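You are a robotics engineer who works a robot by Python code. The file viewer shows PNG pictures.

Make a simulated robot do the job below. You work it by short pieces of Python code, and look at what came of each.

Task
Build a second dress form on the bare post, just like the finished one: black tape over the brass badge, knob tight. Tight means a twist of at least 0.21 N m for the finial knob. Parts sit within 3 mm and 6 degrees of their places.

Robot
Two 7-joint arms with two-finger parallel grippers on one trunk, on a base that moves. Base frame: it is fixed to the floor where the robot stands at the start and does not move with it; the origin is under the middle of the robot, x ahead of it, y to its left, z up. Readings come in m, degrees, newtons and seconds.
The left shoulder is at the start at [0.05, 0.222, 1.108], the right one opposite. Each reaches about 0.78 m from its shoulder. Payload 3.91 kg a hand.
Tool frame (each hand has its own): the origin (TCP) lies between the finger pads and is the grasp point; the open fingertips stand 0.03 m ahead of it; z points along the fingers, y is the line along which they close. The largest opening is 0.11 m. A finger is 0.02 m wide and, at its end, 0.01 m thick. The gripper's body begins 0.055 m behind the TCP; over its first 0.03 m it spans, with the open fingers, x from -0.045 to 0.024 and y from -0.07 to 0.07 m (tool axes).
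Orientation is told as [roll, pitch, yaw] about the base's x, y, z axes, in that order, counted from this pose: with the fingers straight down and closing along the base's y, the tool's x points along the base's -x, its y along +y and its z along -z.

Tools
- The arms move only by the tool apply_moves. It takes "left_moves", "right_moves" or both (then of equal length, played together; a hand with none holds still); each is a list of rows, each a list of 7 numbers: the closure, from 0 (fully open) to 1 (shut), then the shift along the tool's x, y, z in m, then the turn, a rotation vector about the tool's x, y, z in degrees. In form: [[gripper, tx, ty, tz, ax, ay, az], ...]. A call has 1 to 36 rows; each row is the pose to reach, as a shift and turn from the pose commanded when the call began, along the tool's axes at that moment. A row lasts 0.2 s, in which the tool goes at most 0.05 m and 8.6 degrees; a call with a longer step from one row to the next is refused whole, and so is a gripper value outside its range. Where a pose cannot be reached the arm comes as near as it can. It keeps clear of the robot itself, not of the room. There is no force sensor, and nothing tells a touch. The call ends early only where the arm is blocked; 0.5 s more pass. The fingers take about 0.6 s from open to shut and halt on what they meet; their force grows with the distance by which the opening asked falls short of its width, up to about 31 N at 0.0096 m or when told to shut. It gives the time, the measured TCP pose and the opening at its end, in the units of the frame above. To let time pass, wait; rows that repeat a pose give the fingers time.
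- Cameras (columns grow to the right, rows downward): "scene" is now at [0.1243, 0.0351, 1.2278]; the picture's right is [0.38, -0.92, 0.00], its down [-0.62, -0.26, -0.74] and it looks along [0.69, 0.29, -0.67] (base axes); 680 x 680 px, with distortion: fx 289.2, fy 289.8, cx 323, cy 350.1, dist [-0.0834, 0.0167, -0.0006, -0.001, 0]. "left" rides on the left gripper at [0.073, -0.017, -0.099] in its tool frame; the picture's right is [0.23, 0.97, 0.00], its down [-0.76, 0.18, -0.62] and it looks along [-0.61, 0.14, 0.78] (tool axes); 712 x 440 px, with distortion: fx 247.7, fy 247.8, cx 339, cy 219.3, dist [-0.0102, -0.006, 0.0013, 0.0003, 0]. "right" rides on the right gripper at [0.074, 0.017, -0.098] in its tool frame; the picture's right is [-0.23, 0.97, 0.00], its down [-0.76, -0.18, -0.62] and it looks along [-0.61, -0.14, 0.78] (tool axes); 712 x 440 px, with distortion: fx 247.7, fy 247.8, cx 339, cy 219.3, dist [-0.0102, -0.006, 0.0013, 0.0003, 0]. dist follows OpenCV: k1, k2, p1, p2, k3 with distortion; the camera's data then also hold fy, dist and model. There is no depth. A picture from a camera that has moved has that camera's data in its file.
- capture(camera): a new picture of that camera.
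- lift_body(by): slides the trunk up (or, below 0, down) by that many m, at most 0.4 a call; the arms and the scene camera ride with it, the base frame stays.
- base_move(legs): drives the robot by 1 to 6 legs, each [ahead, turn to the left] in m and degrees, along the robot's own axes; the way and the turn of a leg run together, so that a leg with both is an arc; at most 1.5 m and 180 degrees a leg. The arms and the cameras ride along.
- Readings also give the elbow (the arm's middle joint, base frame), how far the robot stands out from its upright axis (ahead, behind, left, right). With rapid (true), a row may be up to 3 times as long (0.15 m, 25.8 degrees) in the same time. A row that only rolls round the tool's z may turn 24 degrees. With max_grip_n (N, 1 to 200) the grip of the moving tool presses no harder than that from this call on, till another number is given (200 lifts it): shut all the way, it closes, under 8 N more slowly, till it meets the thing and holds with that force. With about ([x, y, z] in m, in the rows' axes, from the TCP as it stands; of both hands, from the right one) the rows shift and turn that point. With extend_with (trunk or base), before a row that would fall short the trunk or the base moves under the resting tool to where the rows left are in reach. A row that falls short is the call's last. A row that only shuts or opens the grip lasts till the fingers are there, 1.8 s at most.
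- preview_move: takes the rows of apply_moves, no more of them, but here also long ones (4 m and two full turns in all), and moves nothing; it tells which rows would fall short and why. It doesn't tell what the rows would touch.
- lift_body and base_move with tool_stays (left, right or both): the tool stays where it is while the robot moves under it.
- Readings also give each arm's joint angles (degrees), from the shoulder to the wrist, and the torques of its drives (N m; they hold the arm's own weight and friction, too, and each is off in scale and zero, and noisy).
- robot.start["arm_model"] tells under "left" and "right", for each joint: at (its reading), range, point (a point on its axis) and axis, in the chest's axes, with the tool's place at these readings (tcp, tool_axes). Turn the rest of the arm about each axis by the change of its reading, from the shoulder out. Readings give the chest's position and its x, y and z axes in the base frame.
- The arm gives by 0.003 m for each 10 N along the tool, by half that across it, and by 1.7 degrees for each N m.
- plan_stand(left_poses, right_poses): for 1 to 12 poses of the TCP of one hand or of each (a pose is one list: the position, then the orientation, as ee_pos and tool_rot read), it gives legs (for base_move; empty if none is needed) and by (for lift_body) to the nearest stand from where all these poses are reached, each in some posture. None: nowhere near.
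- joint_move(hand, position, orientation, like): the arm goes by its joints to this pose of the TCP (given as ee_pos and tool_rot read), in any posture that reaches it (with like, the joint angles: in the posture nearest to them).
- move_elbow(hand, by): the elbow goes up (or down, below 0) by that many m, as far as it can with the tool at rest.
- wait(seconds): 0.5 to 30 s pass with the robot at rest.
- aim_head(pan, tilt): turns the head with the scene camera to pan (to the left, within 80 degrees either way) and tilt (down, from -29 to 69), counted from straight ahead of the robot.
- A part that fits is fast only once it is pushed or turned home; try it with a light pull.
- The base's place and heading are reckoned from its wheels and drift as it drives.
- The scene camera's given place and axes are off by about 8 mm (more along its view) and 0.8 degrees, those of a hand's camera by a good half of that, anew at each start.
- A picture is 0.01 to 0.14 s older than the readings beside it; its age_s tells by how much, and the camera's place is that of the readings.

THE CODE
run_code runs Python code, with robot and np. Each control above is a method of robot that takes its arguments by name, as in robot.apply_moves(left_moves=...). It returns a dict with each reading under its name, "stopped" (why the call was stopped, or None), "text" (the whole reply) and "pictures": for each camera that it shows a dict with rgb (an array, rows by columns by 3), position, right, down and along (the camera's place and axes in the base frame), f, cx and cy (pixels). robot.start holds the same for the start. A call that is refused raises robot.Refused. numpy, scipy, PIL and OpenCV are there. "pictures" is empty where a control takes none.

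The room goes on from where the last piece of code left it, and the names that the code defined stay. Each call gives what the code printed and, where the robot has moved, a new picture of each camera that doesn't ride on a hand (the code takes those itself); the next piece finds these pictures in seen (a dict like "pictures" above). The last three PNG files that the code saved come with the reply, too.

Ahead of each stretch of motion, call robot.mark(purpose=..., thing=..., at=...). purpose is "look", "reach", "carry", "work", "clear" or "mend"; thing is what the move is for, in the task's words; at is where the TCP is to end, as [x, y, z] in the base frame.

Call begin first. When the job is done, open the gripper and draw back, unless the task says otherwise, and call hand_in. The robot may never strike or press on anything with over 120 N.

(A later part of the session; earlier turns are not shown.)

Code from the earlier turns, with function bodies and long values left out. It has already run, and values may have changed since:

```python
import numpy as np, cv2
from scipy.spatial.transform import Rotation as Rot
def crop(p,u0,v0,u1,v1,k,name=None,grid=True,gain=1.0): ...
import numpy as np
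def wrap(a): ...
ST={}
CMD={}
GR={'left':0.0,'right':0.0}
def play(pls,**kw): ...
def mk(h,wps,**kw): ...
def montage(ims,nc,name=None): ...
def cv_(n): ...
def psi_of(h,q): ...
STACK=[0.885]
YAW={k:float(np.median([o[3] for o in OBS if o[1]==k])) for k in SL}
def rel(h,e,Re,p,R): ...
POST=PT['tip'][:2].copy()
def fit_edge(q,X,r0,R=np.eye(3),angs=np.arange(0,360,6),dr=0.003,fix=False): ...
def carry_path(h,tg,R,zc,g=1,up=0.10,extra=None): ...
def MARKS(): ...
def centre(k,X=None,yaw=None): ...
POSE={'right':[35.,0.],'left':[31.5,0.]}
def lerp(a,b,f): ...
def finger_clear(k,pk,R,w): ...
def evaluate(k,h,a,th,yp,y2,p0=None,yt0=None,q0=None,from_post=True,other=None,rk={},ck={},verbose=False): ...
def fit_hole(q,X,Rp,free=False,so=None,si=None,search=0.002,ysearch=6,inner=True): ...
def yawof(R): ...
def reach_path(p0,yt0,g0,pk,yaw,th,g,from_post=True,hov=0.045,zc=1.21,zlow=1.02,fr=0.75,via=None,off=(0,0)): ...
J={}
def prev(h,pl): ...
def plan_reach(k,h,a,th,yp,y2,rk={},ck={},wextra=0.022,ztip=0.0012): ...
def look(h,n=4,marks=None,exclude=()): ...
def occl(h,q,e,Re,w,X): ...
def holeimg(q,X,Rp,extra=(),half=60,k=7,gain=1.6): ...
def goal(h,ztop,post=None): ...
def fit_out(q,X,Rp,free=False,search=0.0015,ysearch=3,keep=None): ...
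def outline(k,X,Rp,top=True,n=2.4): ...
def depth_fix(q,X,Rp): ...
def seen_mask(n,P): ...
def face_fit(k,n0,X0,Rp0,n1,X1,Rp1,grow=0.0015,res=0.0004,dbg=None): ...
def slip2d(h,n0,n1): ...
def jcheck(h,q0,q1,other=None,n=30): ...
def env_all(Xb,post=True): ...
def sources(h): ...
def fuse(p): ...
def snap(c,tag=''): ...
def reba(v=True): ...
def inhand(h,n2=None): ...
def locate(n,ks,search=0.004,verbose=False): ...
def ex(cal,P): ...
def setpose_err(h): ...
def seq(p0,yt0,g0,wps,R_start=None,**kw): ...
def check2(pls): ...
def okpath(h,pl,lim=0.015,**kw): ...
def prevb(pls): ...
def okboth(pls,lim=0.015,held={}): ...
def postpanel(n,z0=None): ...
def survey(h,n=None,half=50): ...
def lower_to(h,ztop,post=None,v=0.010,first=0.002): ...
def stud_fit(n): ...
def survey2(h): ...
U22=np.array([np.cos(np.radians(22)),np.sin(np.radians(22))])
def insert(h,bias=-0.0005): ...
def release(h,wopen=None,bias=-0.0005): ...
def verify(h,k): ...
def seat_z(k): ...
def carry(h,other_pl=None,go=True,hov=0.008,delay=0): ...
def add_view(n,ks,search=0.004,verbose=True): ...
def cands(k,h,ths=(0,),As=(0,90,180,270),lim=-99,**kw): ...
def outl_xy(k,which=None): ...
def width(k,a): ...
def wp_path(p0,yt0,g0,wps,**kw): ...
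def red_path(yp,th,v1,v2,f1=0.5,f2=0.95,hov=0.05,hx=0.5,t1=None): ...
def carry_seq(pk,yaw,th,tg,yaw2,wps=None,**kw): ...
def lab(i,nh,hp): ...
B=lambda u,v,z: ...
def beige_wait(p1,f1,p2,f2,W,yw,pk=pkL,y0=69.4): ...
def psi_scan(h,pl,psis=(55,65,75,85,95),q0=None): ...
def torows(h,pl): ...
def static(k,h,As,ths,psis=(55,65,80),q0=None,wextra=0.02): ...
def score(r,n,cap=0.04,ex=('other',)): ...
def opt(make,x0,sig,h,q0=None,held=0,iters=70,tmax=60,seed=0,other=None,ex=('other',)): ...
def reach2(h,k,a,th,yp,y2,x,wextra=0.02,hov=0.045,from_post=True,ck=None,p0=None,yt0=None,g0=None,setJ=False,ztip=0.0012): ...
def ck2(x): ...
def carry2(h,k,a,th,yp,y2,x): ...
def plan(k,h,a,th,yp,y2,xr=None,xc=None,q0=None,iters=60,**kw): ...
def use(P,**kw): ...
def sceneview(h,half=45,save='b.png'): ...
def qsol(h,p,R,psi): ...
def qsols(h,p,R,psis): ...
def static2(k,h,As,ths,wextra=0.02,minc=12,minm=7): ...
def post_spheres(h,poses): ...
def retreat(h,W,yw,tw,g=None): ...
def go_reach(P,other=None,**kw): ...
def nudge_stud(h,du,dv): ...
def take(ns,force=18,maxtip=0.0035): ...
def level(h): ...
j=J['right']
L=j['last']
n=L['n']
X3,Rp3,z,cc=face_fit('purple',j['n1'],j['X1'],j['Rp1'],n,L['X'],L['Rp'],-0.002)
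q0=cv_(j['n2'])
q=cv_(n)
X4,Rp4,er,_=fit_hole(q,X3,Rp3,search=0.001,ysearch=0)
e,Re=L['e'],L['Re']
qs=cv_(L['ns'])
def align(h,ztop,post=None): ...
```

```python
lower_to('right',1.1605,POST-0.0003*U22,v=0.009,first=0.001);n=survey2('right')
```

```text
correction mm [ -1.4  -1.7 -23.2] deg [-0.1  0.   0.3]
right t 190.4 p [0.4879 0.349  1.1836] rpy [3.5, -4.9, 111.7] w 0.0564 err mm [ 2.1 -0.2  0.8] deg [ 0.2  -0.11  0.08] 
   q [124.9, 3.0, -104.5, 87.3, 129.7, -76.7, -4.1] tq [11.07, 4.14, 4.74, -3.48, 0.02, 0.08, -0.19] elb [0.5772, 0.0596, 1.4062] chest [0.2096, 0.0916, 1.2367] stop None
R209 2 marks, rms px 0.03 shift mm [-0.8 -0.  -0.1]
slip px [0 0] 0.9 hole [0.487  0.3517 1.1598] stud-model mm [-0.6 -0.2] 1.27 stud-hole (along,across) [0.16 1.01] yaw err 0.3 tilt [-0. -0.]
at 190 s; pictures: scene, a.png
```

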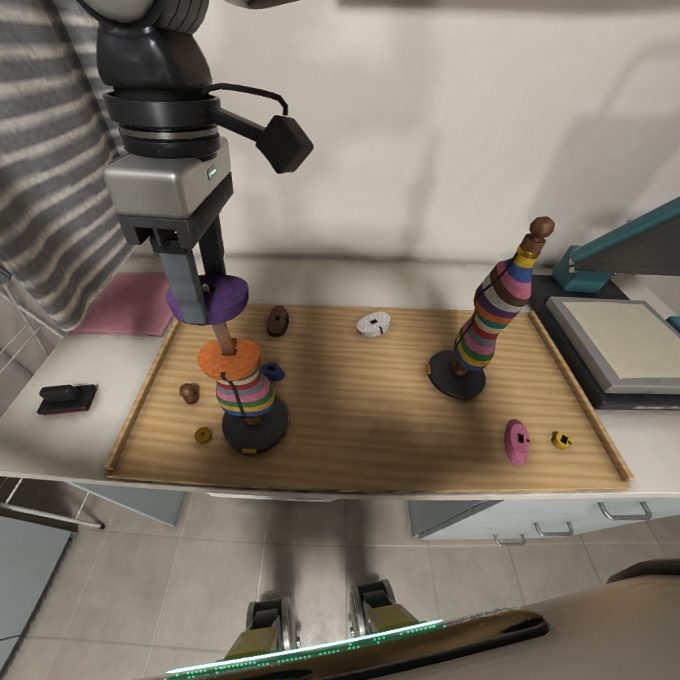

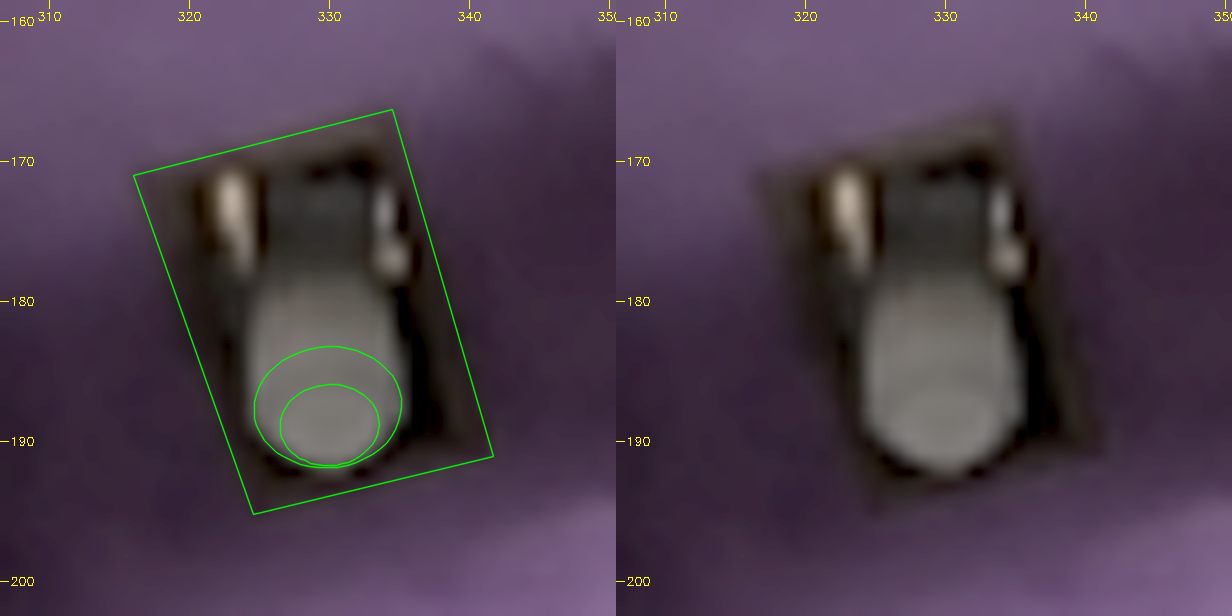

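```python
ok=insert('right',-0.0003);print(ok)
if ok: release('right')
```

```text
correction mm [-0.5  0.9  0. ]
right t 191.8 p [0.4866 0.3491 1.1613] rpy [3.5, -4.9, 111.7] w 0.0564 err mm [ 1.3 -1.  -0.7] deg [ 0.22 -0.15  0.35] 
   q [122.9, 2.7, -105.7, 88.8, 127.7, -74.2, -3.0] tq [11.1, 3.42, 4.71, -3.35, 0.06, -0.03, -0.18] elb [0.583, 0.0659, 1.3932] chest [0.2096, 0.0916, 1.2367] stop None
R210 2 marks, rms px 0.05 shift mm [-0.   0.3  0.2]
on post: top z 1.1385 slip px [0 0] corr 0.86
True
right t 193.0 p [0.4839 0.3501 1.1277] rpy [3.3, -5.2, 111.5] w 0.0564 err mm [-0.9  0.2  0.7] deg [ 0.57 -0.22  0.14] 
   q [120.5, 2.3, -108.8, 91.5, 125.0, -69.1, -1.7] tq [11.25, 2.53, 4.53, -2.02, 0.54, -0.43, -0.2] elb [0.5869, 0.069, 1.3852] chest [0.2114, 0.0908, 1.239] stop None
right t 193.8 p [0.4854 0.3485 1.1272] rpy [3.5, -4.6, 111.5] w 0.0823 err mm [ 0.6 -1.4  0.2] deg [-0.06 -0.26  0.16] 
   q [120.6, 2.0, -108.9, 91.5, 125.1, -69.5, -1.6] tq [11.8, 3.02, 5.03, -3.66, 0.06, -0.03, -0.23] elb [0.5848, 0.0705, 1.3879] chest [0.2114, 0.0905, 1.2389] stop None
R211 2 marks, rms px 0.02 shift mm [-0.6  0.5 -0.1]
S212 5 marks, rms px 0.07 shift mm [ 0.5  0.2 -0.5]
seat: off mm [ 0.4  0.5 -1.5] tilt/yaw [-0.3 -1.4 -0.6] corr 0.37 top z 1.076
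at 194 s; pictures: scene, b.png, a.png
```

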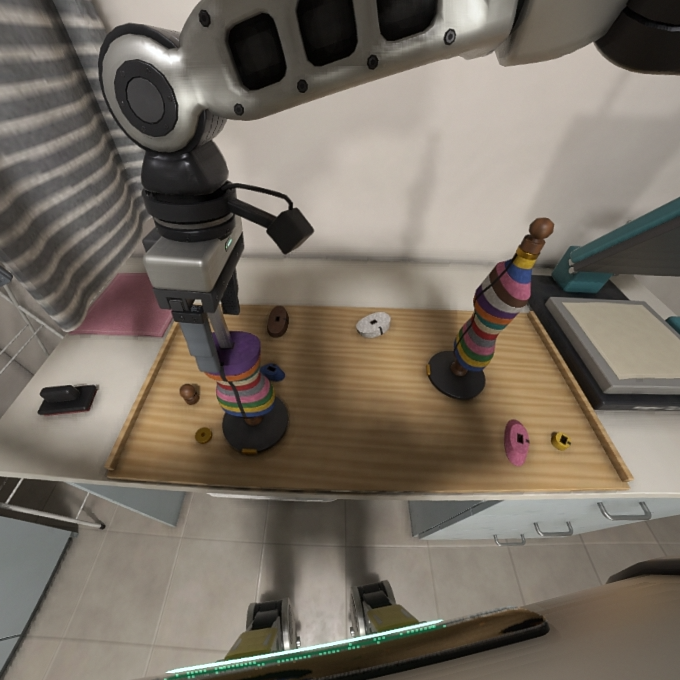

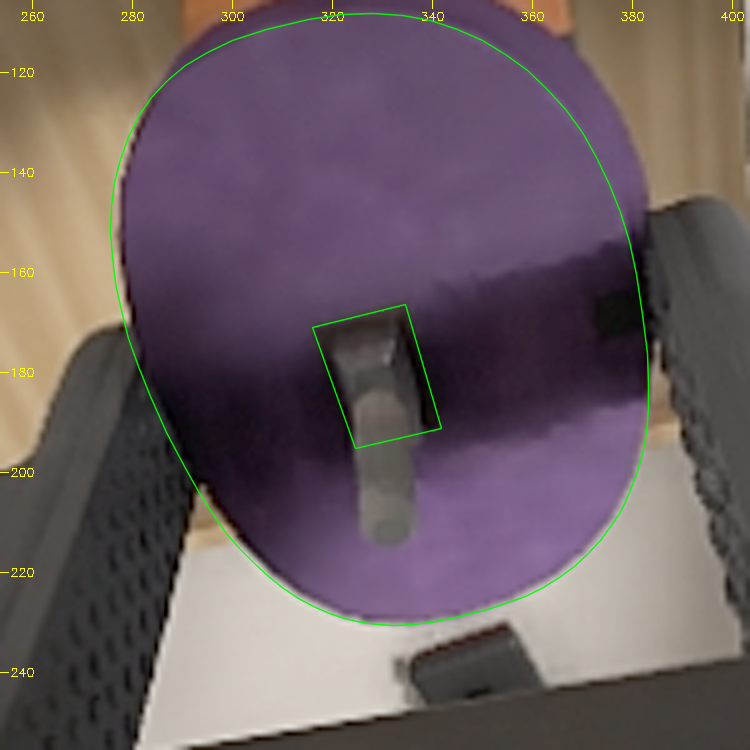

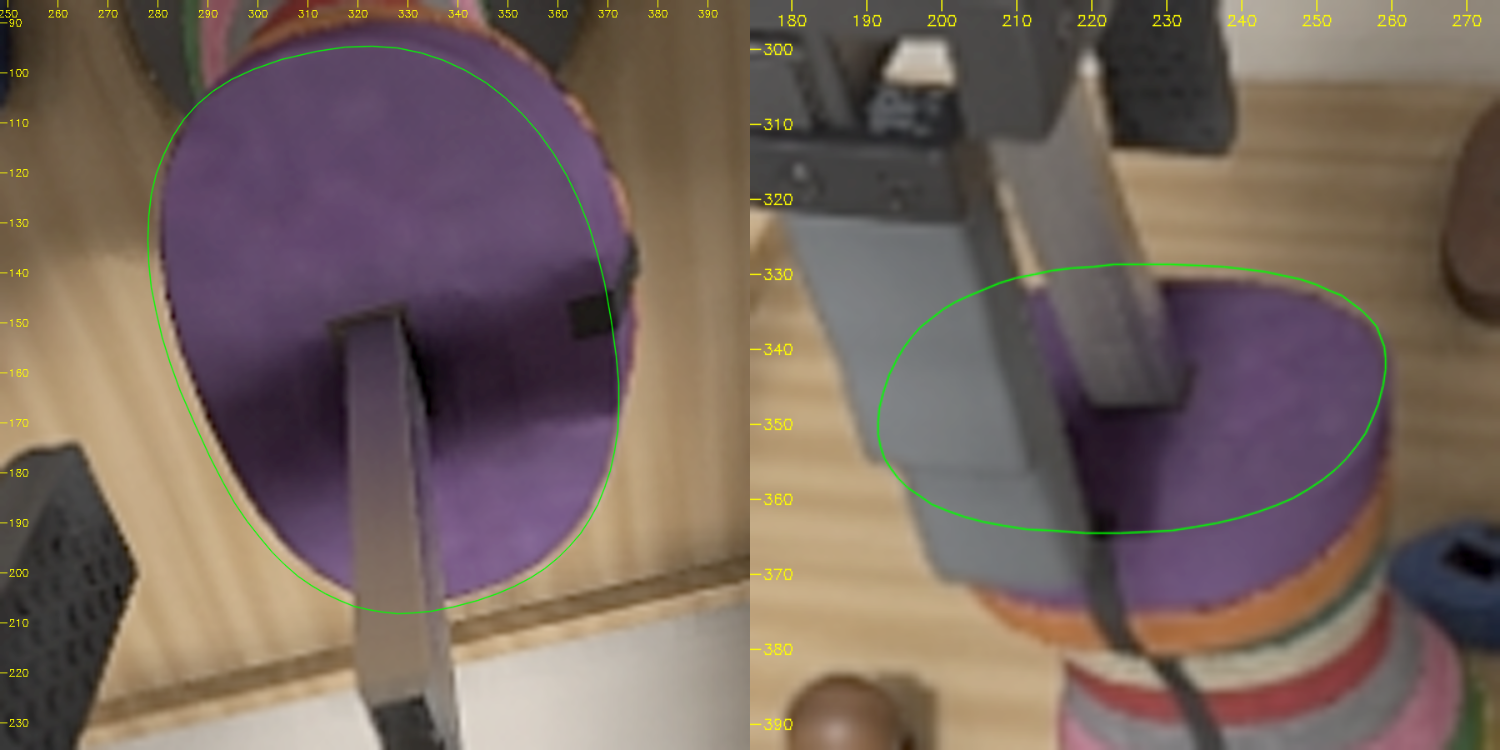

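```python
SEAT0=seat_z
def seat_z(k): z=SEAT0(k);return z-np.interp(z,[1.02,1.0775,1.146],[0,0.0013,0.0022])
STACK[0]=seat_z('purple');print([round(seat_z(k),4) for k in('purple','white','brown','pinkS','blueS','yelS')])
PW={}
for a,th in[(0,-10),(0,-13),(10,-12)]:
    print(a,th);PW[a,th]=plan('white','right',a,th,wrap(YAW['white']+180+a),22+a,[0.68,0.29,1.2,0.80,0.25,1.03,.6,1],[0.80,0.25,1.03,0.66,0.30,1.22,.05,.6],iters=50,wextra=0.018)
    if PW[a,th]: psi_scan('right',reach2('right','white',a,th,PW[a,th]['yp'],22+a,PW[a,th]['xr']))
```

```text
[np.float64(1.0762), np.float64(1.0897), np.float64(1.1032), np.float64(1.1168), np.float64(1.1303), np.float64(1.1438)]
0 -10
score 39.9 rows 20 x [0.604, 0.284, 1.227, 0.805, 0.271, 1.007, 0.408, 1.074] {'form/arm': (21, 16), 'stack/hand': (34, 0), 'post/hand': (40, 3)} jm [ 40.  25.  23.  26.  34.  28. 166.] q [  83.    7. -123.   29.  116.  -78.   -6.]
score 56.9 rows 22 x [0.804, 0.25, 1.03, 0.663, 0.3, 1.231, 0.05, 0.742] {'form/arm': (24, 0), 'post/hand': (44, 12), 'stack/hand': (19, 21)} jm [43. 21. 24. 30. 25. 17. 90.] q [ 117.   -2. -109.   82.  130.  -78.   82.]
arm clearance by elbow angle {55: (23, 16, 'form'), 65: (16, 15, 'form'), 75: (11, 15, 'form'), 85: (8, 15, 'form'), 95: (9, 15, 'form')} tracked psi [56, 56, 57, 56, 57, 58, 59]
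0 -13
no reach
10 -12
score 30.0 rows 21 x [0.586, 0.209, 1.227, 0.79, 0.234, 1.03, 0.408, 0.965] {'form/arm': (28, 16), 'stack/hand': (34, 0), 'post/hand': (51, 3)} jm [ 36.  25.  24.  22.  34.  28. 155.] q [  81.    4. -122.   24.  114.  -81.  -17.]
score 45.3 rows 22 x [0.802, 0.255, 0.976, 0.632, 0.299, 1.242, 0.104, 1.093] {'form/arm': (35, 0), 'post/hand': (43, 12), 'stack/hand': (19, 21)} jm [ 44.  19.  25.  26.  25.  16. 100.] q [ 115.   -3. -108.   78.  130.  -82.   72.]
arm clearance by elbow angle {55: (31, 16, 'form'), 65: (23, 15, 'form'), 75: (17, 15, 'form'), 85: (10, 14, 'form'), 95: (6, 14, 'form')} tracked psi [56, 56, 60, 60, 58, 58, 59]
at 194 s; pictures: none, as the robot has not moved
```

```python
for a,th in[(15,-13),(20,-14),(25,-15),(15,-14)]:
    print(a,th);PW[a,th]=plan('white','right',a,th,wrap(YAW['white']+180+a),22+a,[0.62,0.29,1.22,0.805,0.27,1.02,.5,1],[0.805,0.26,1.0,0.64,0.30,1.23,.05,.8],iters=40,wextra=0.018,hov=0.04)
    if PW[a,th]:
        pl=reach2('right','white',a,th,PW[a,th]['yp'],22+a,PW[a,th]['xr'],hov=0.04);psi_scan('right',pl);prev('right',pl)
```

```text
15 -13
score 24.0 rows 19 x [0.62, 0.276, 1.226, 0.794, 0.259, 1.02, 0.558, 1.053] {'form/arm': (32, 15), 'stack/hand': (34, 0), 'post/hand': (40, 3)} jm [ 41.  25.  24.  20.  34.  24. 151.] q [  81.    3. -122.   22.  112.  -82.  -21.]
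score 44.1 rows 22 x [0.81, 0.255, 0.986, 0.632, 0.289, 1.241, 0.108, 0.942] {'form/arm': (40, 0), 'post/hand': (39, 12), 'stack/hand': (19, 21)} jm [ 44.  18.  25.  21.  24.  15. 106.] q [ 115.   -4. -108.   77.  131.  -83.   66.]
arm clearance by elbow angle {55: (35, 15, 'form'), 65: (29, 15, 'form'), 75: (25, 15, 'form'), 85: (23, 15, 'form'), 95: (24, 15, 'form')} tracked psi [56, 56, 57, 56, 57, 58, 59]
preview: every row is in reach
20 -14
score 21.6 rows 19 x [0.62, 0.276, 1.226, 0.794, 0.259, 1.02, 0.558, 1.053] {'form/arm': (36, 15), 'stack/hand': (34, 0), 'post/hand': (40, 3)} jm [ 41.  25.  24.  20.  34.  23. 146.] q [  81.    2. -122.   22.  111.  -82.  -26.]
score 44.2 rows 22 x [0.81, 0.246, 0.992, 0.632, 0.278, 1.241, 0.108, 0.995] {'form/arm': (41, 1), 'post/hand': (38, 12), 'stack/hand': (19, 21)} jm [ 43.  17.  25.  24.  24.  14. 111.] q [ 115.   -5. -108.   75.  132.  -85.   61.]
arm clearance by elbow angle {55: (38, 15, 'form'), 65: (32, 15, 'form'), 75: (29, 15, 'form'), 85: (27, 15, 'form'), 95: (27, 15, 'form')} tracked psi [56, 56, 57, 56, 57, 58, 59]
preview: every row is in reach
25 -15
score 20.9 rows 19 x [0.62, 0.276, 1.226, 0.794, 0.259, 1.02, 0.558, 1.053] {'form/arm': (39, 15), 'stack/hand': (34, 0), 'post/hand': (40, 3)} jm [ 41.  24.  23.  20.  34.  23. 142.] q [  80.    1. -123.   22.  110.  -82.  -30.]
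score 45.1 rows 23 x [0.795, 0.254, 0.979, 0.62, 0.22, 1.252, 0.221, 0.863] {'form/arm': (44, 1), 'post/hand': (39, 13), 'stack/hand': (19, 22)} jm [ 38.  15.  25.  24.  23.  14. 117.] q [ 114.   -6. -109.   73.  133.  -87.   55.]
arm clearance by elbow angle {55: (41, 15, 'form'), 65: (35, 15, 'form'), 75: (31, 15, 'form'), 85: (30, 15, 'form'), 95: (30, 11, 'form')} tracked psi [56, 56, 57, 56, 57, 58, 59]
preview: every row is in reach
15 -14
score 21.0 rows 19 x [0.609, 0.29, 1.235, 0.786, 0.259, 1.016, 0.521, 1.168] {'form/arm': (38, 15), 'stack/hand': (34, 0), 'post/hand': (41, 3)} jm [ 40.  23.  24.  14.  33.  23. 148.] q [  79.   -0. -123.   16.  113.  -84.  -24.]
score 43.1 rows 21 x [0.793, 0.274, 1.008, 0.612, 0.351, 1.207, 0.042, 1.072] {'form/arm': (47, 1), 'post/hand': (39, 11), 'stack/hand': (19, 20)} jm [ 46.  18.  25.  18.  24.  14. 106.] q [ 114.   -4. -107.   76.  131.  -84.   66.]
arm clearance by elbow angle {55: (40, 15, 'form'), 65: (35, 15, 'form'), 75: (31, 15, 'form'), 85: (30, 14, 'form'), 95: (28, 11, 'form')} tracked psi [56, 55, 56, 56, 57, 58, 59]
preview: every row is in reach
at 194 s; pictures: scene
```

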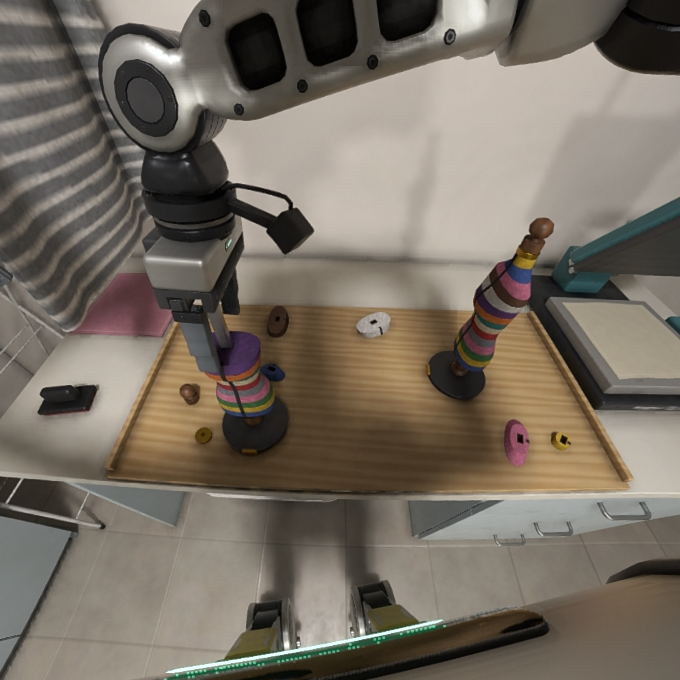

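```python
nr=go_reach(PW[15,-13]);print(psi_of('right',np.array(ST['right_joint angles'])))
if nr: print(take({'right':nr}))
```

```text
arm clearance by elbow angle {55: (35, 15, 'form'), 65: (29, 15, 'form'), 75: (25, 15, 'form'), 85: (23, 15, 'form'), 95: (24, 15, 'form')} tracked psi [56, 56, 57, 56, 57, 58]
right 17 rows; end q [  88.    7. -123.   33.  113.  -83.  -17.] psi 59 jm [ 41.  25.  24.  31.  34.  24. 155.] {'form/arm': (32, 16), 'stack/hand': (34, 0), 'post/hand': (40, 3)}
preview: every row is in reach
right t 197.4 p [0.7982 0.2329 0.9445] rpy [0.2, 12.9, 71.4] w 0.1067 err mm [ 0.5 -2.4  1. ] deg [ 0.16  0.15 -0.17] 
   q [87.9, 7.5, -122.8, 33.6, 113.5, -82.9, -17.2] tq [16.73, 1.4, 2.27, -2.52, -0.13, -0.15, -0.13] elb [0.6307, 0.067, 1.2158] chest [0.2103, 0.093, 1.2388] stop None
R213 2 marks, rms px 0.05 shift mm [ 0.2  0.1 -0.6]
58.57125481105398
white [ 0.2 -0.   0. ] dyaw 0.6 fit 0.14
right 4 rows; end q [  81.    3. -123.   23.  113.  -81.  -22.] psi 59 jm [ 83.  26.  24.  21.  51.  32. 150.] {'form/arm': (33, 0)}
right t 198.7 p [0.7992 0.2349 0.9041] rpy [0.1, 12.7, 72.0] w 0.1067 err mm [ 1.6 -1.5  0.4] deg [ 0.46  0.05 -0.15] 
   q [80.9, 2.9, -121.7, 22.2, 112.0, -81.7, -22.2] tq [16.56, 1.22, 1.28, -2.6, -0.12, -0.14, -0.14] elb [0.615, 0.083, 1.1819] chest [0.2103, 0.093, 1.2388] stop None
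R214 1 marks, rms px 0.01 shift mm [0.1 0.6 0. ]
white before grip: centre in tool [ 1.6  0.6 21.2] tip over tray 2.3 fit 0.12
right t 199.6 p [0.7992 0.235  0.904 ] rpy [-0.2, 13.1, 72.2] w 0.0871 err mm [ 1.6 -1.4  0.3] deg [-0.01 -0.11  0.11] 
   q [80.9, 2.7, -121.8, 22.1, 111.7, -81.7, -22.3] tq [16.64, 1.31, 1.46, -2.6, -0.13, -0.17, -0.15] elb [0.6162, 0.0834, 1.1809] chest [0.2103, 0.093, 1.2388] stop None
R215 no marks
hole fit 0.13 face fit [ 0.03 -0.    0.11  0.05 -0.27  0.1 ] 0.94
in hand: hole [-0.0006 -0.0001  0.0206] moved [ 0.1 -0.1 -0.1] turned [ 0.  -0.3 -0.4] width 0.0871 expected 0.08880979930758341
True
at 200 s; pictures: scene, a.png, c.png
```

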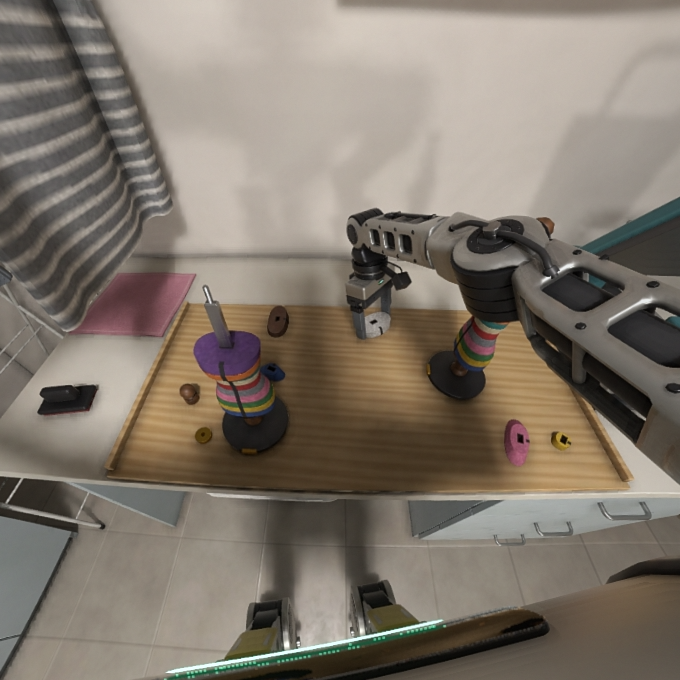

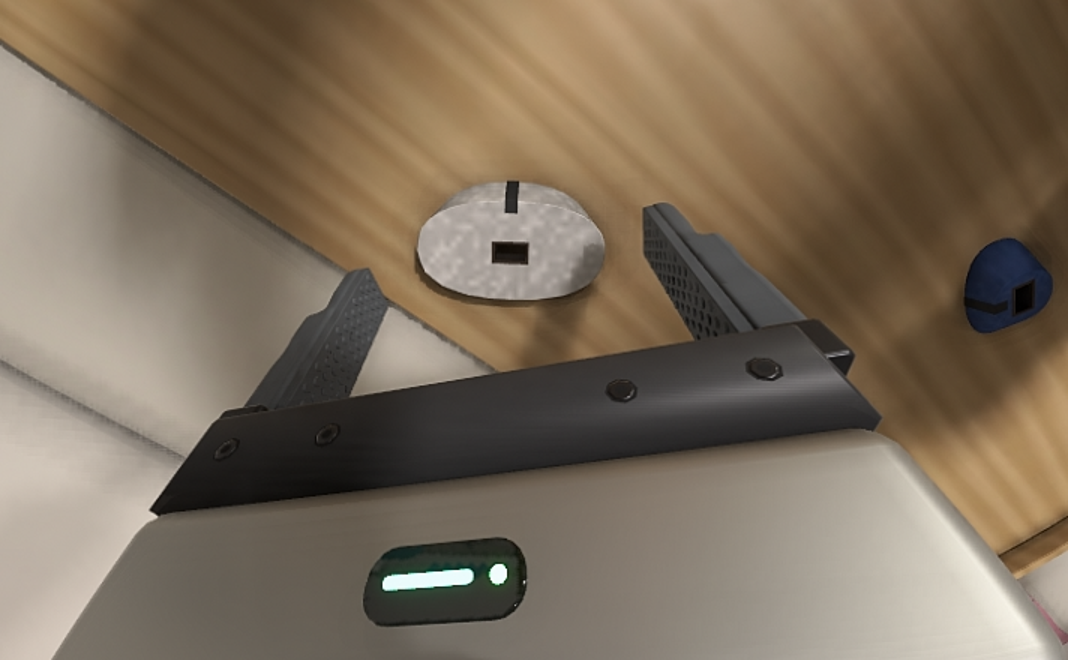

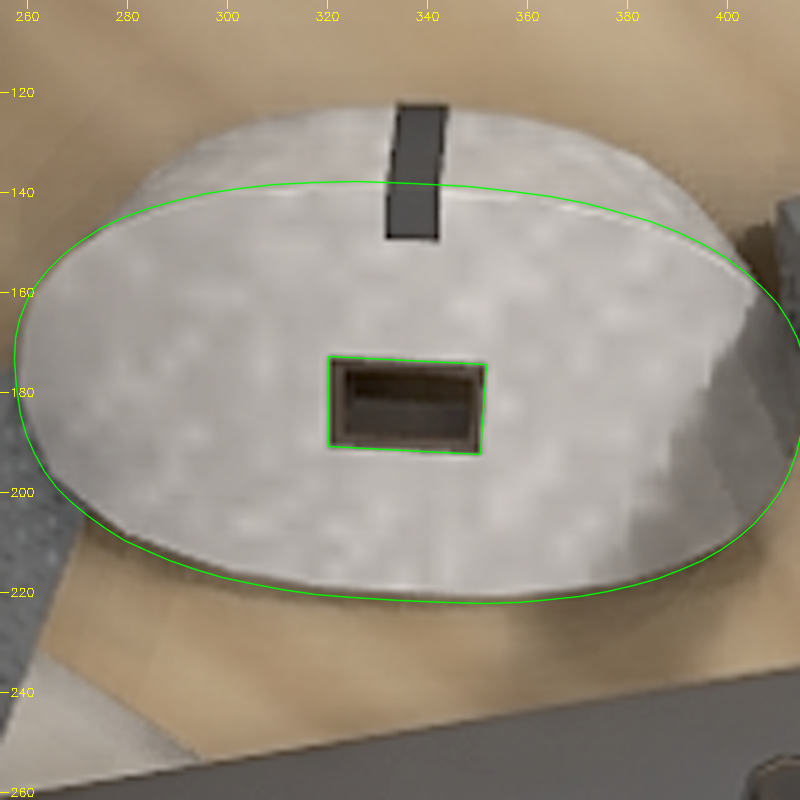

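```python
ok=carry('right');print(ok)
if ok: survey('right')
```

```text
right 19 rows; end q [ 122.   -4. -103.   71.  136.  -93.   65.] psi 60 jm [ 44.  19.  25.  22.  24.  15. 107.] {'form/arm': (41, 0), 'post/hand': (40, 12)}
preview: every row is in reach
right t 203.5 p [0.4905 0.3552 1.2082] rpy [-0.2, 12.3, 36.8] w 0.087 err mm [ 0.1 -0.1  0.5] deg [-0.09 -0.31 -0.08] 
   q [123.9, -4.4, -105.1, 70.3, 138.6, -92.5, 63.6] tq [11.86, 4.76, 4.26, -3.66, 0.15, -0.07, -0.16] elb [0.5595, 0.0954, 1.3978] chest [0.2101, 0.0912, 1.2377] stop None
True
R216 2 marks, rms px 0.09 shift mm [-0.   0.3  0. ]
slip px [0 0] 0.81
hole [0.4871 0.3527 1.188 ] post-hole mm [0.17 0.16] yaw err -0.1 tilt [-0.3  0.1]
S217 4 marks, rms px 0.05 shift mm [ 0.4  0.3 -0.6]
post edges [np.float64(0.0005), array([ 0.2223, -0.975 ]), np.float64(0.0161), np.float64(0.0146)]
at 204 s; pictures: scene, a.png
```

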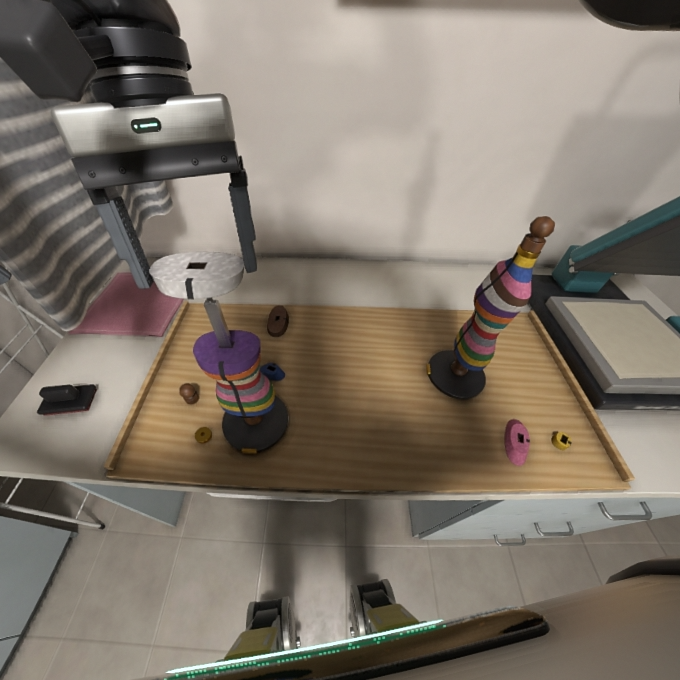

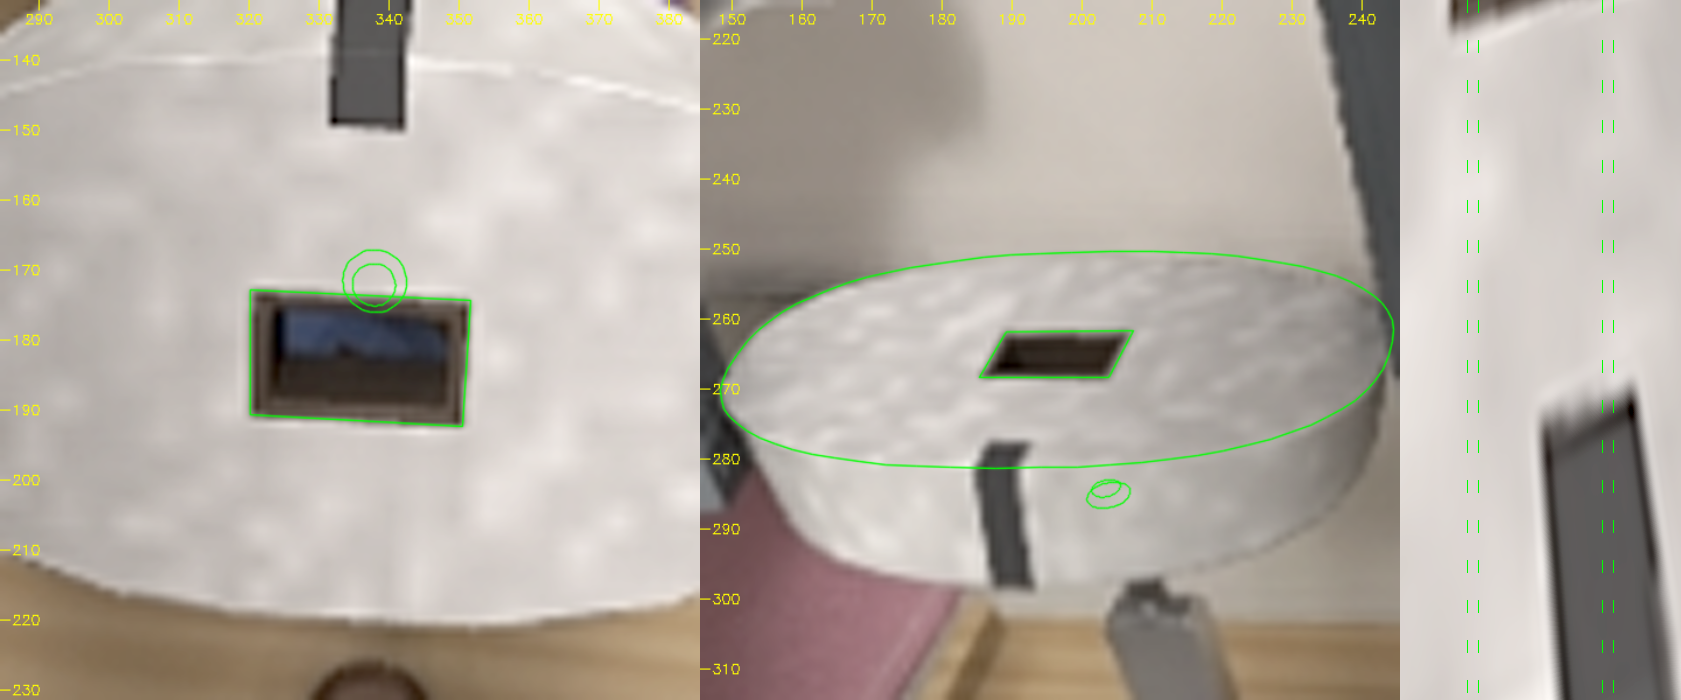

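```python
lower_to('right',1.1605,POST-0.0006*U22);n=survey2('right')
```

```text
correction mm [ -0.2  -0.1 -27.5] deg [0.1 0.3 0.1]
right t 205.0 p [0.4903 0.3564 1.1781] rpy [0.3, 12.8, 36.9] w 0.087 err mm [ 0.2  1.2 -2.1] deg [-0.09  0.09 -0.2 ] 
   q [121.7, -3.9, -107.2, 73.1, 137.8, -88.2, 63.6] tq [11.65, 3.59, 4.46, -3.67, 0.11, -0.03, -0.15] elb [0.568, 0.0938, 1.3892] chest [0.2097, 0.0929, 1.2383] stop None
R218 2 marks, rms px 0.04 shift mm [ 0.6 -0.3  0.3]
slip px [0 0] 0.98 hole [0.4879 0.3537 1.1592] stud-model mm [0.1 0.4] 1.23 stud-hole (along,across) [-0.49 -0.2 ] yaw err -0.2 tilt [ 0.4 -0.1]
at 205 s; pictures: scene, a.png
```

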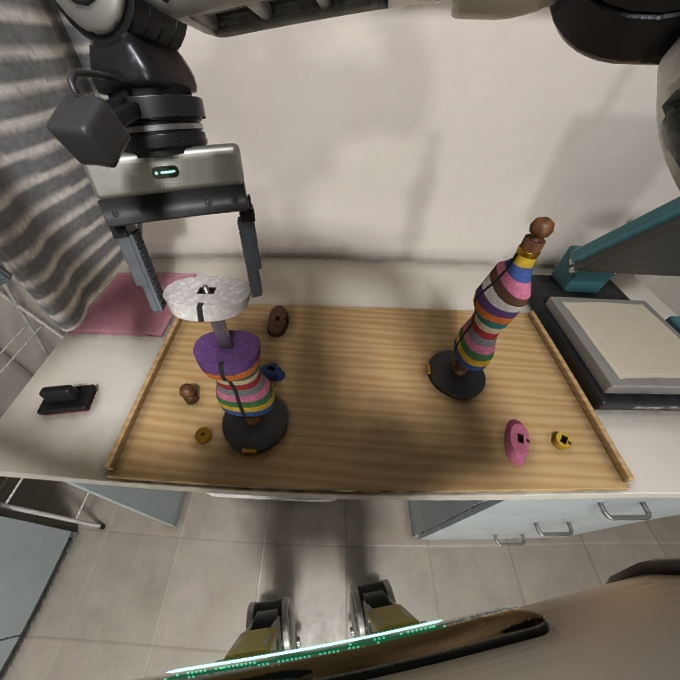

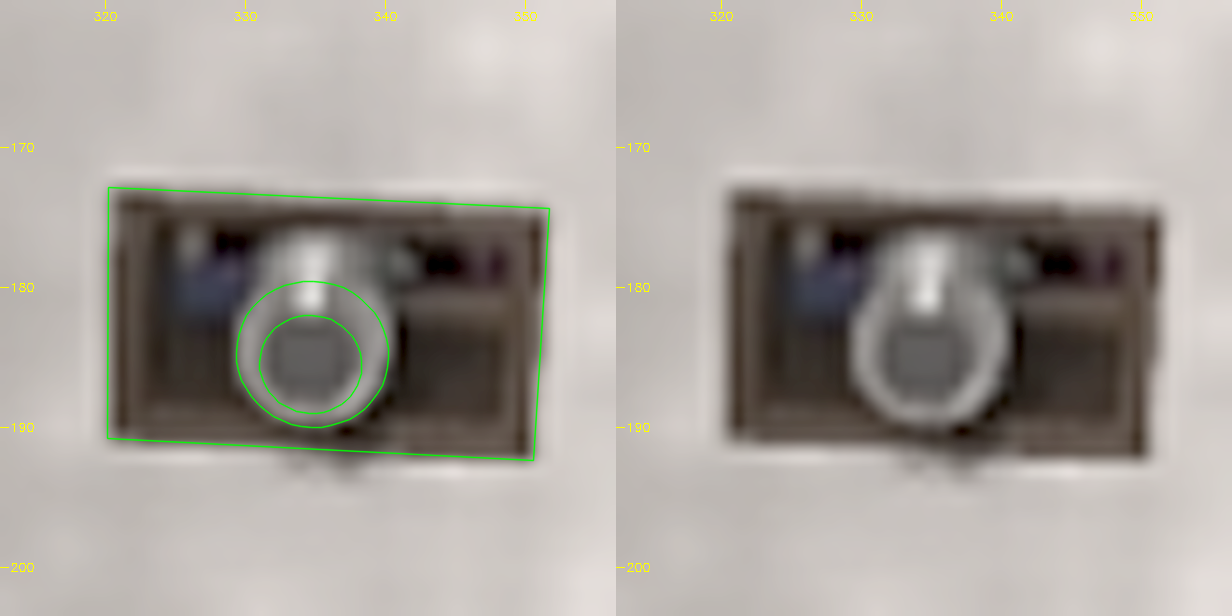

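```python
ok=insert('right',-0.0003);print(ok)
if ok: release('right')
```

```text
correction mm [-0.8 -0.4  0. ]
right t 206.4 p [0.4899 0.354  1.1604] rpy [0.3, 12.3, 37.3] w 0.087 err mm [ 0.6 -0.7  0.4] deg [0.3  0.08 0.05] 
   q [120.3, -3.6, -108.0, 75.6, 135.9, -85.7, 64.2] tq [12.46, 3.68, 3.76, -3.36, 0.18, -0.58, -0.14] elb [0.5659, 0.0968, 1.3801] chest [0.2097, 0.093, 1.2383] stop None
R219 1 marks, rms px 0.01 shift mm [-0.3  0.2 -0.1]
on post: top z 1.14 slip px [0 0] corr 0.97
True
right t 207.5 p [0.489  0.3555 1.1223] rpy [-0.2, 12.3, 37.2] w 0.087 err mm [ 0.2  1.  -1.2] deg [-0.08 -0.21  0.05] 
   q [117.1, -4.4, -110.7, 77.3, 133.7, -81.5, 64.6] tq [12.56, 3.47, 4.76, -3.23, 0.12, 0.05, -0.15] elb [0.5735, 0.1011, 1.3653] chest [0.2097, 0.0929, 1.2387] stop None
right t 208.3 p [0.489  0.3556 1.1223] rpy [-0.2, 12.3, 37.2] w 0.1092 err mm [ 0.2  1.1 -1.2] deg [-0.08 -0.21  0.05] 
   q [117.1, -4.4, -110.7, 77.3, 133.7, -81.5, 64.6] tq [12.06, 3.63, 4.68, -3.22, 0.19, -0.1, -0.2] elb [0.5743, 0.1016, 1.3673] chest [0.2097, 0.0929, 1.2386] stop None
R220 1 marks, rms px 0.01 shift mm [ 0.3  0.2 -0. ]
S221 4 marks, rms px 0.14 shift mm [ 0.2  0.4 -0.3]
seat: off mm [ 0.  -0.3  0. ] tilt/yaw [ 0.4 -2.6 -0.2] corr 0.76 top z 1.0897
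at 208 s; pictures: scene, b.png, a.png
```

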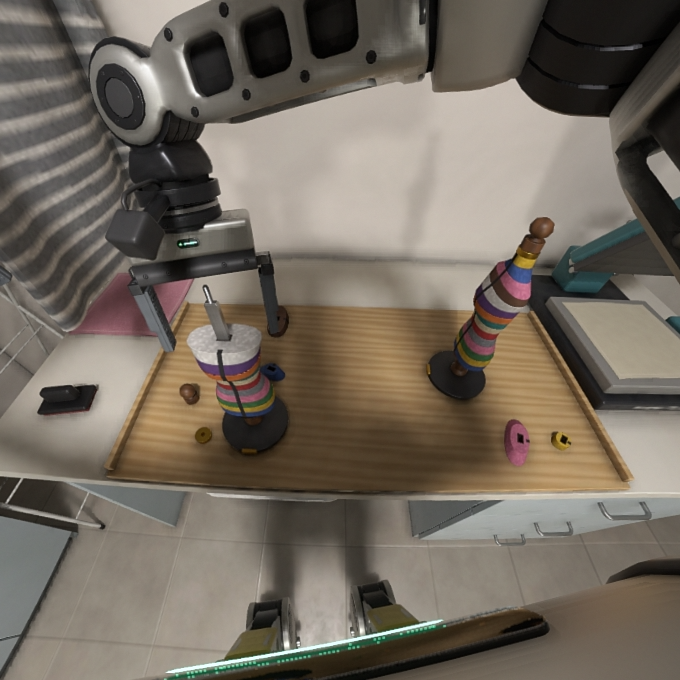

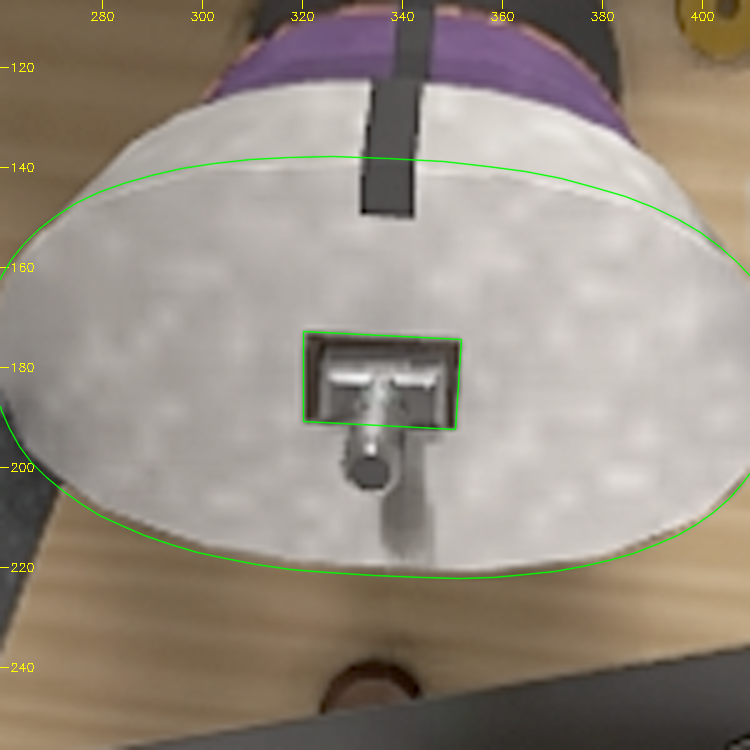

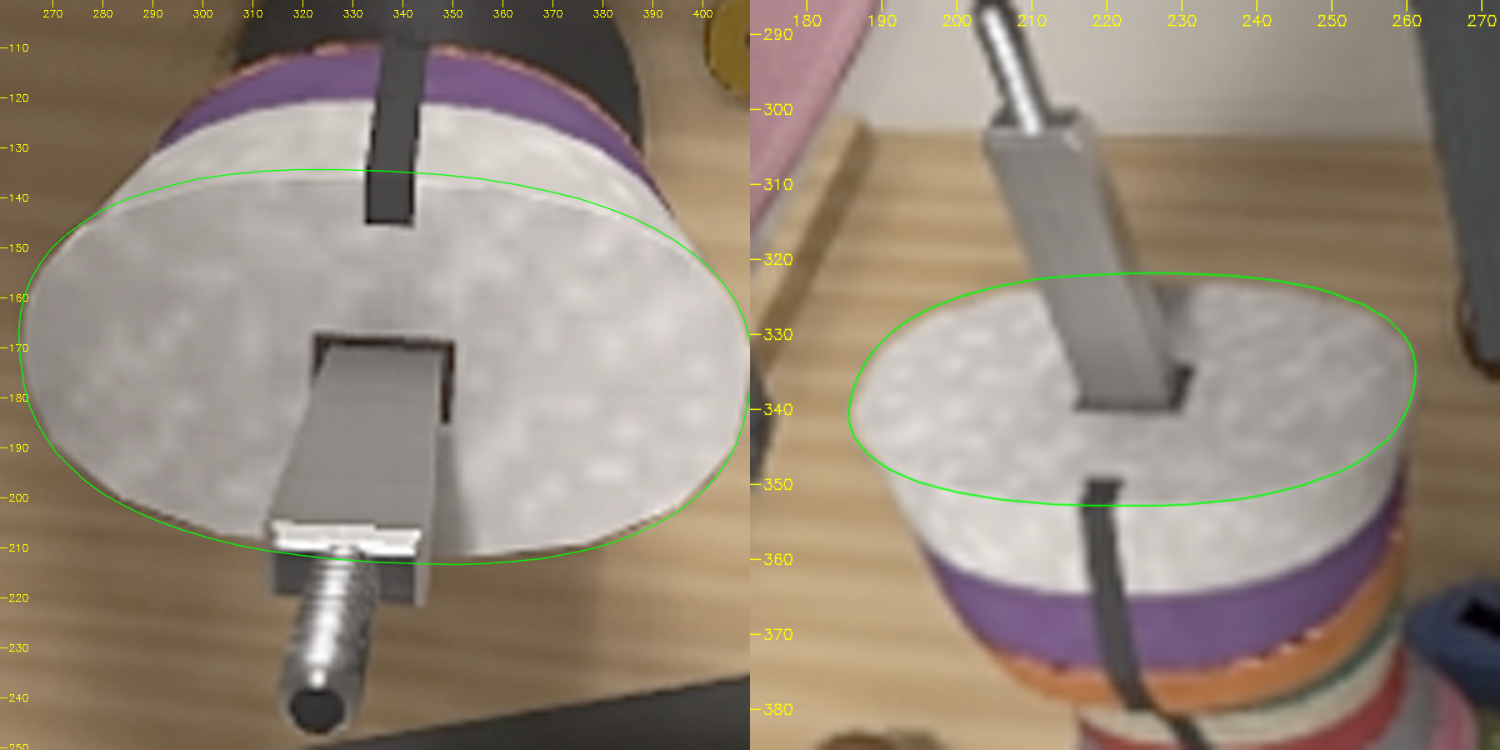

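```python
print(POSE)
PB={}
for th in(15,18):
    PB[th]=plan('brown','left',270,th,wrap(YAW['brown']+90),-68,[0.56,0.47,1.22,0.70,0.44,1.04,.5,1],[0.70,0.44,1.04,0.60,0.42,1.22,.05,.6],iters=60,from_post=False)
    if PB[th]: psi_scan('left',reach2('left','brown',270,th,PB[th]['yp'],-68,PB[th]['xr'],from_post=False))
PP={}
for th in(0,8):
    PP[th]=plan('pinkS','right',90,th,YAW['pinkS']+270,112,[0.57,0.10,1.2,0.62,-0.07,1.04,.6,1],[0.62,-0.07,1.04,0.55,0.12,1.22,.05,.6],iters=60)
```

```text
{'right': [np.float64(36.936128115002305), -13], 'left': [-48, 15]}
score 26.2 rows 19 x [0.572, 0.423, 1.232, 0.678, 0.424, 1.044, 0.423, 1.297] {'shirt/hand': (40, 1), 'post/hand': (42, 9), 'post/arm': (28, 18), 'stack/hand': (60, 11), 'stack/arm': (40, 18)} jm [ 35.  21.  24.  25.  41.  22. 127.] q [  85.   -2. -122.   41.  102.  -53.   35.]
score 86.5 rows 22 x [0.699, 0.396, 1.029, 0.634, 0.4, 1.272, 0.168, 0.719] {'post/hand': (48, 12), 'post/arm': (32, 0), 'stack/hand': (5, 21), 'stack/arm': (51, 0)} jm [ 49.  22.  25.  30.  38.  27. 135.] q [ 112.   40. -103.  114.  114.  -72.  -29.]
arm clearance by elbow angle {55: (25, 18, 'post'), 65: (30, 18, 'post'), 75: (32, 18, 'stack'), 85: (25, 18, 'stack'), 95: (17, 18, 'stack')} tracked psi [92, 78, 68, 59, 57, 60, 61]
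score 19.8 rows 18 x [0.473, 0.448, 1.229, 0.706, 0.459, 0.985, 0.142, 0.935] {'shirt/hand': (40, 1), 'shirt/arm': (42, 9), 'post/hand': (41, 4), 'post/arm': (34, 17), 'stack/hand': (52, 9), 'stack/arm': (42, 17)} jm [ 36.  23.  24.  25.  40.  22. 130.] q [  86.   -0. -123.   47.   97.  -49.   41.]
score 83.5 rows 22 x [0.699, 0.396, 1.029, 0.634, 0.4, 1.272, 0.168, 0.719] {'shirt/arm': (57, 6), 'post/hand': (48, 12), 'post/arm': (38, 0), 'stack/hand': (5, 21), 'stack/arm': (51, 0)} jm [ 52.  24.  25.  29.  39.  28. 130.] q [108.  42. -98. 115. 113. -72. -30.]
arm clearance by elbow angle {55: (31, 17, 'post'), 65: (36, 17, 'post'), 75: (34, 17, 'stack'), 85: (28, 17, 'stack'), 95: (21, 17, 'stack')} tracked psi [92, 78, 69, 62, 59, 60]
score 45.0 rows 30 x [0.581, 0.121, 1.233, 0.668, -0.101, 1.071, 0.614, 1.462] {'form/hand': (38, 19), 'stack/hand': (23, 0), 'post/hand': (38, 4)} jm [32. 19. 19. 13. 26. 14. 52.] q [  92.   91. -126.  126.   68.  -63. -109.]
score 60.6 rows 26 x [0.639, -0.061, 1.097, 0.581, 0.096, 1.212, 0.024, 0.745] {'form/hand': (42, 3), 'post/hand': (52, 16), 'stack/hand': (15, 25), 'form/held': (40, 6)} jm [32. 20. 26. 10. 29. 15. 60.] q [ 125.   -3. -112.   88.  128.  -72.   -3.]
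score 47.3 rows 31 x [0.584, 0.112, 1.223, 0.656, -0.148, 0.974, 0.687, 0.885] {'form/hand': (35, 20), 'stack/hand': (24, 0), 'post/hand': (37, 4)} jm [46. 19. 22. 11. 26. 16. 54.] q [  81.   88. -113.  120.   81.  -67. -117.]
score 54.0 rows 25 x [0.624, -0.067, 1.1, 0.559, 0.162, 1.198, 0.078, 0.768] {'form/hand': (40, 2), 'post/hand': (47, 15), 'stack/hand': (16, 24), 'form/held': (53, 7)} jm [39. 27. 17. 13. 33. 14. 55.] q [ 123.    4. -109.   95.  123.  -66.   -0.]
at 208 s; pictures: none, as the robot has not moved
```

```python
plR=use(PP[0]);plL=use(PB[18]);plL=[(CMD['left'][0],CMD['left'][1],GR['left'])]*7+plL
pls={'right':plR,'left':plL};psi_scan('right',plR)
if okboth(pls,0.015):
    robot.mark(purpose="reach",thing='brown slice (left hand) and pink shoulder slice (right hand)',at=J['left']['pk'].tolist())
    r=play(pls);POSE['right']=[PP[0]['yp'],0];POSE['left']=[PB[18]['yp'],18]
    nl=look('left');nr=look('right');print(psi_of('left',np.array(ST['left_joint angles'])))
    montage([cv2.resize(cv_(n)['rgb'],None,fx=1.5,fy=1.5) for n in(nl,nr)],1,'a.png')
```

```text
arm clearance by elbow angle {55: (94, 25, 'form'), 65: (94, 25, 'form'), 75: (94, 25, 'form'), 85: (94, 25, 'form'), 95: (94, 25, 'form')} tracked psi [56, 60, 63, 66, 72, 80, 92, 99, 83]
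right 27 rows; end q [ 101.   96. -124.  131.   74.  -73. -112.] psi 80 jm [32. 19. 19. 13. 26. 14. 52.] {'form/hand': (38, 19), 'stack/hand': (23, 0), 'post/hand': (38, 4)}
left 22 rows; end q [  92.    2. -123.   53.  100.  -52.   42.] psi 59 jm [ 35.  25.  24.  24.  40.  21. 130.] {'shirt/hand': (40, 8), 'shirt/arm': (42, 16), 'post/hand': (41, 11), 'post/arm': (48, 21), 'stack/hand': (52, 16), 'other': (-29, 21)}
between arms mm 83
preview: every row is in reach
right t 214.0 p [ 0.6323 -0.0814  0.9458] rpy [-0.1, 0.0, -179.1] w 0.0609 err mm [ 1.9  1.7 -1.3] deg [0.1  0.   0.12] 
   q [90.9, 95.3, -114.4, 130.4, 74.2, -72.1, -111.9] tq [3.79, 1.21, 4.41, 0.69, -0.11, 0.06, -0.23] elb [0.5161, -0.3321, 1.2283] chest [0.2105, 0.0917, 1.2366] stop None
left t 214.0 p [0.7117 0.4335 0.9477] rpy [0.0, -18.2, 21.6] w 0.0702 err mm [-0.1  0.2 -0.9] deg [ 0.07 -0.19  0.16] 
   q [93.3, 2.0, -124.4, 54.0, 101.0, -50.9, 42.7] tq [14.3, 0.0, 4.61, -1.87, -0.08, 0.32, 0.04] elb [0.3905, 0.4576, 1.2409] chest [0.2105, 0.0917, 1.2366] stop None
L222 1 marks, rms px 0.01 shift mm [-1.  -0.2 -0.2]
R223 2 marks, rms px 0.03 shift mm [-0.  -0.1 -0. ]
57.33302351563396
at 214 s; pictures: scene, a.png
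```

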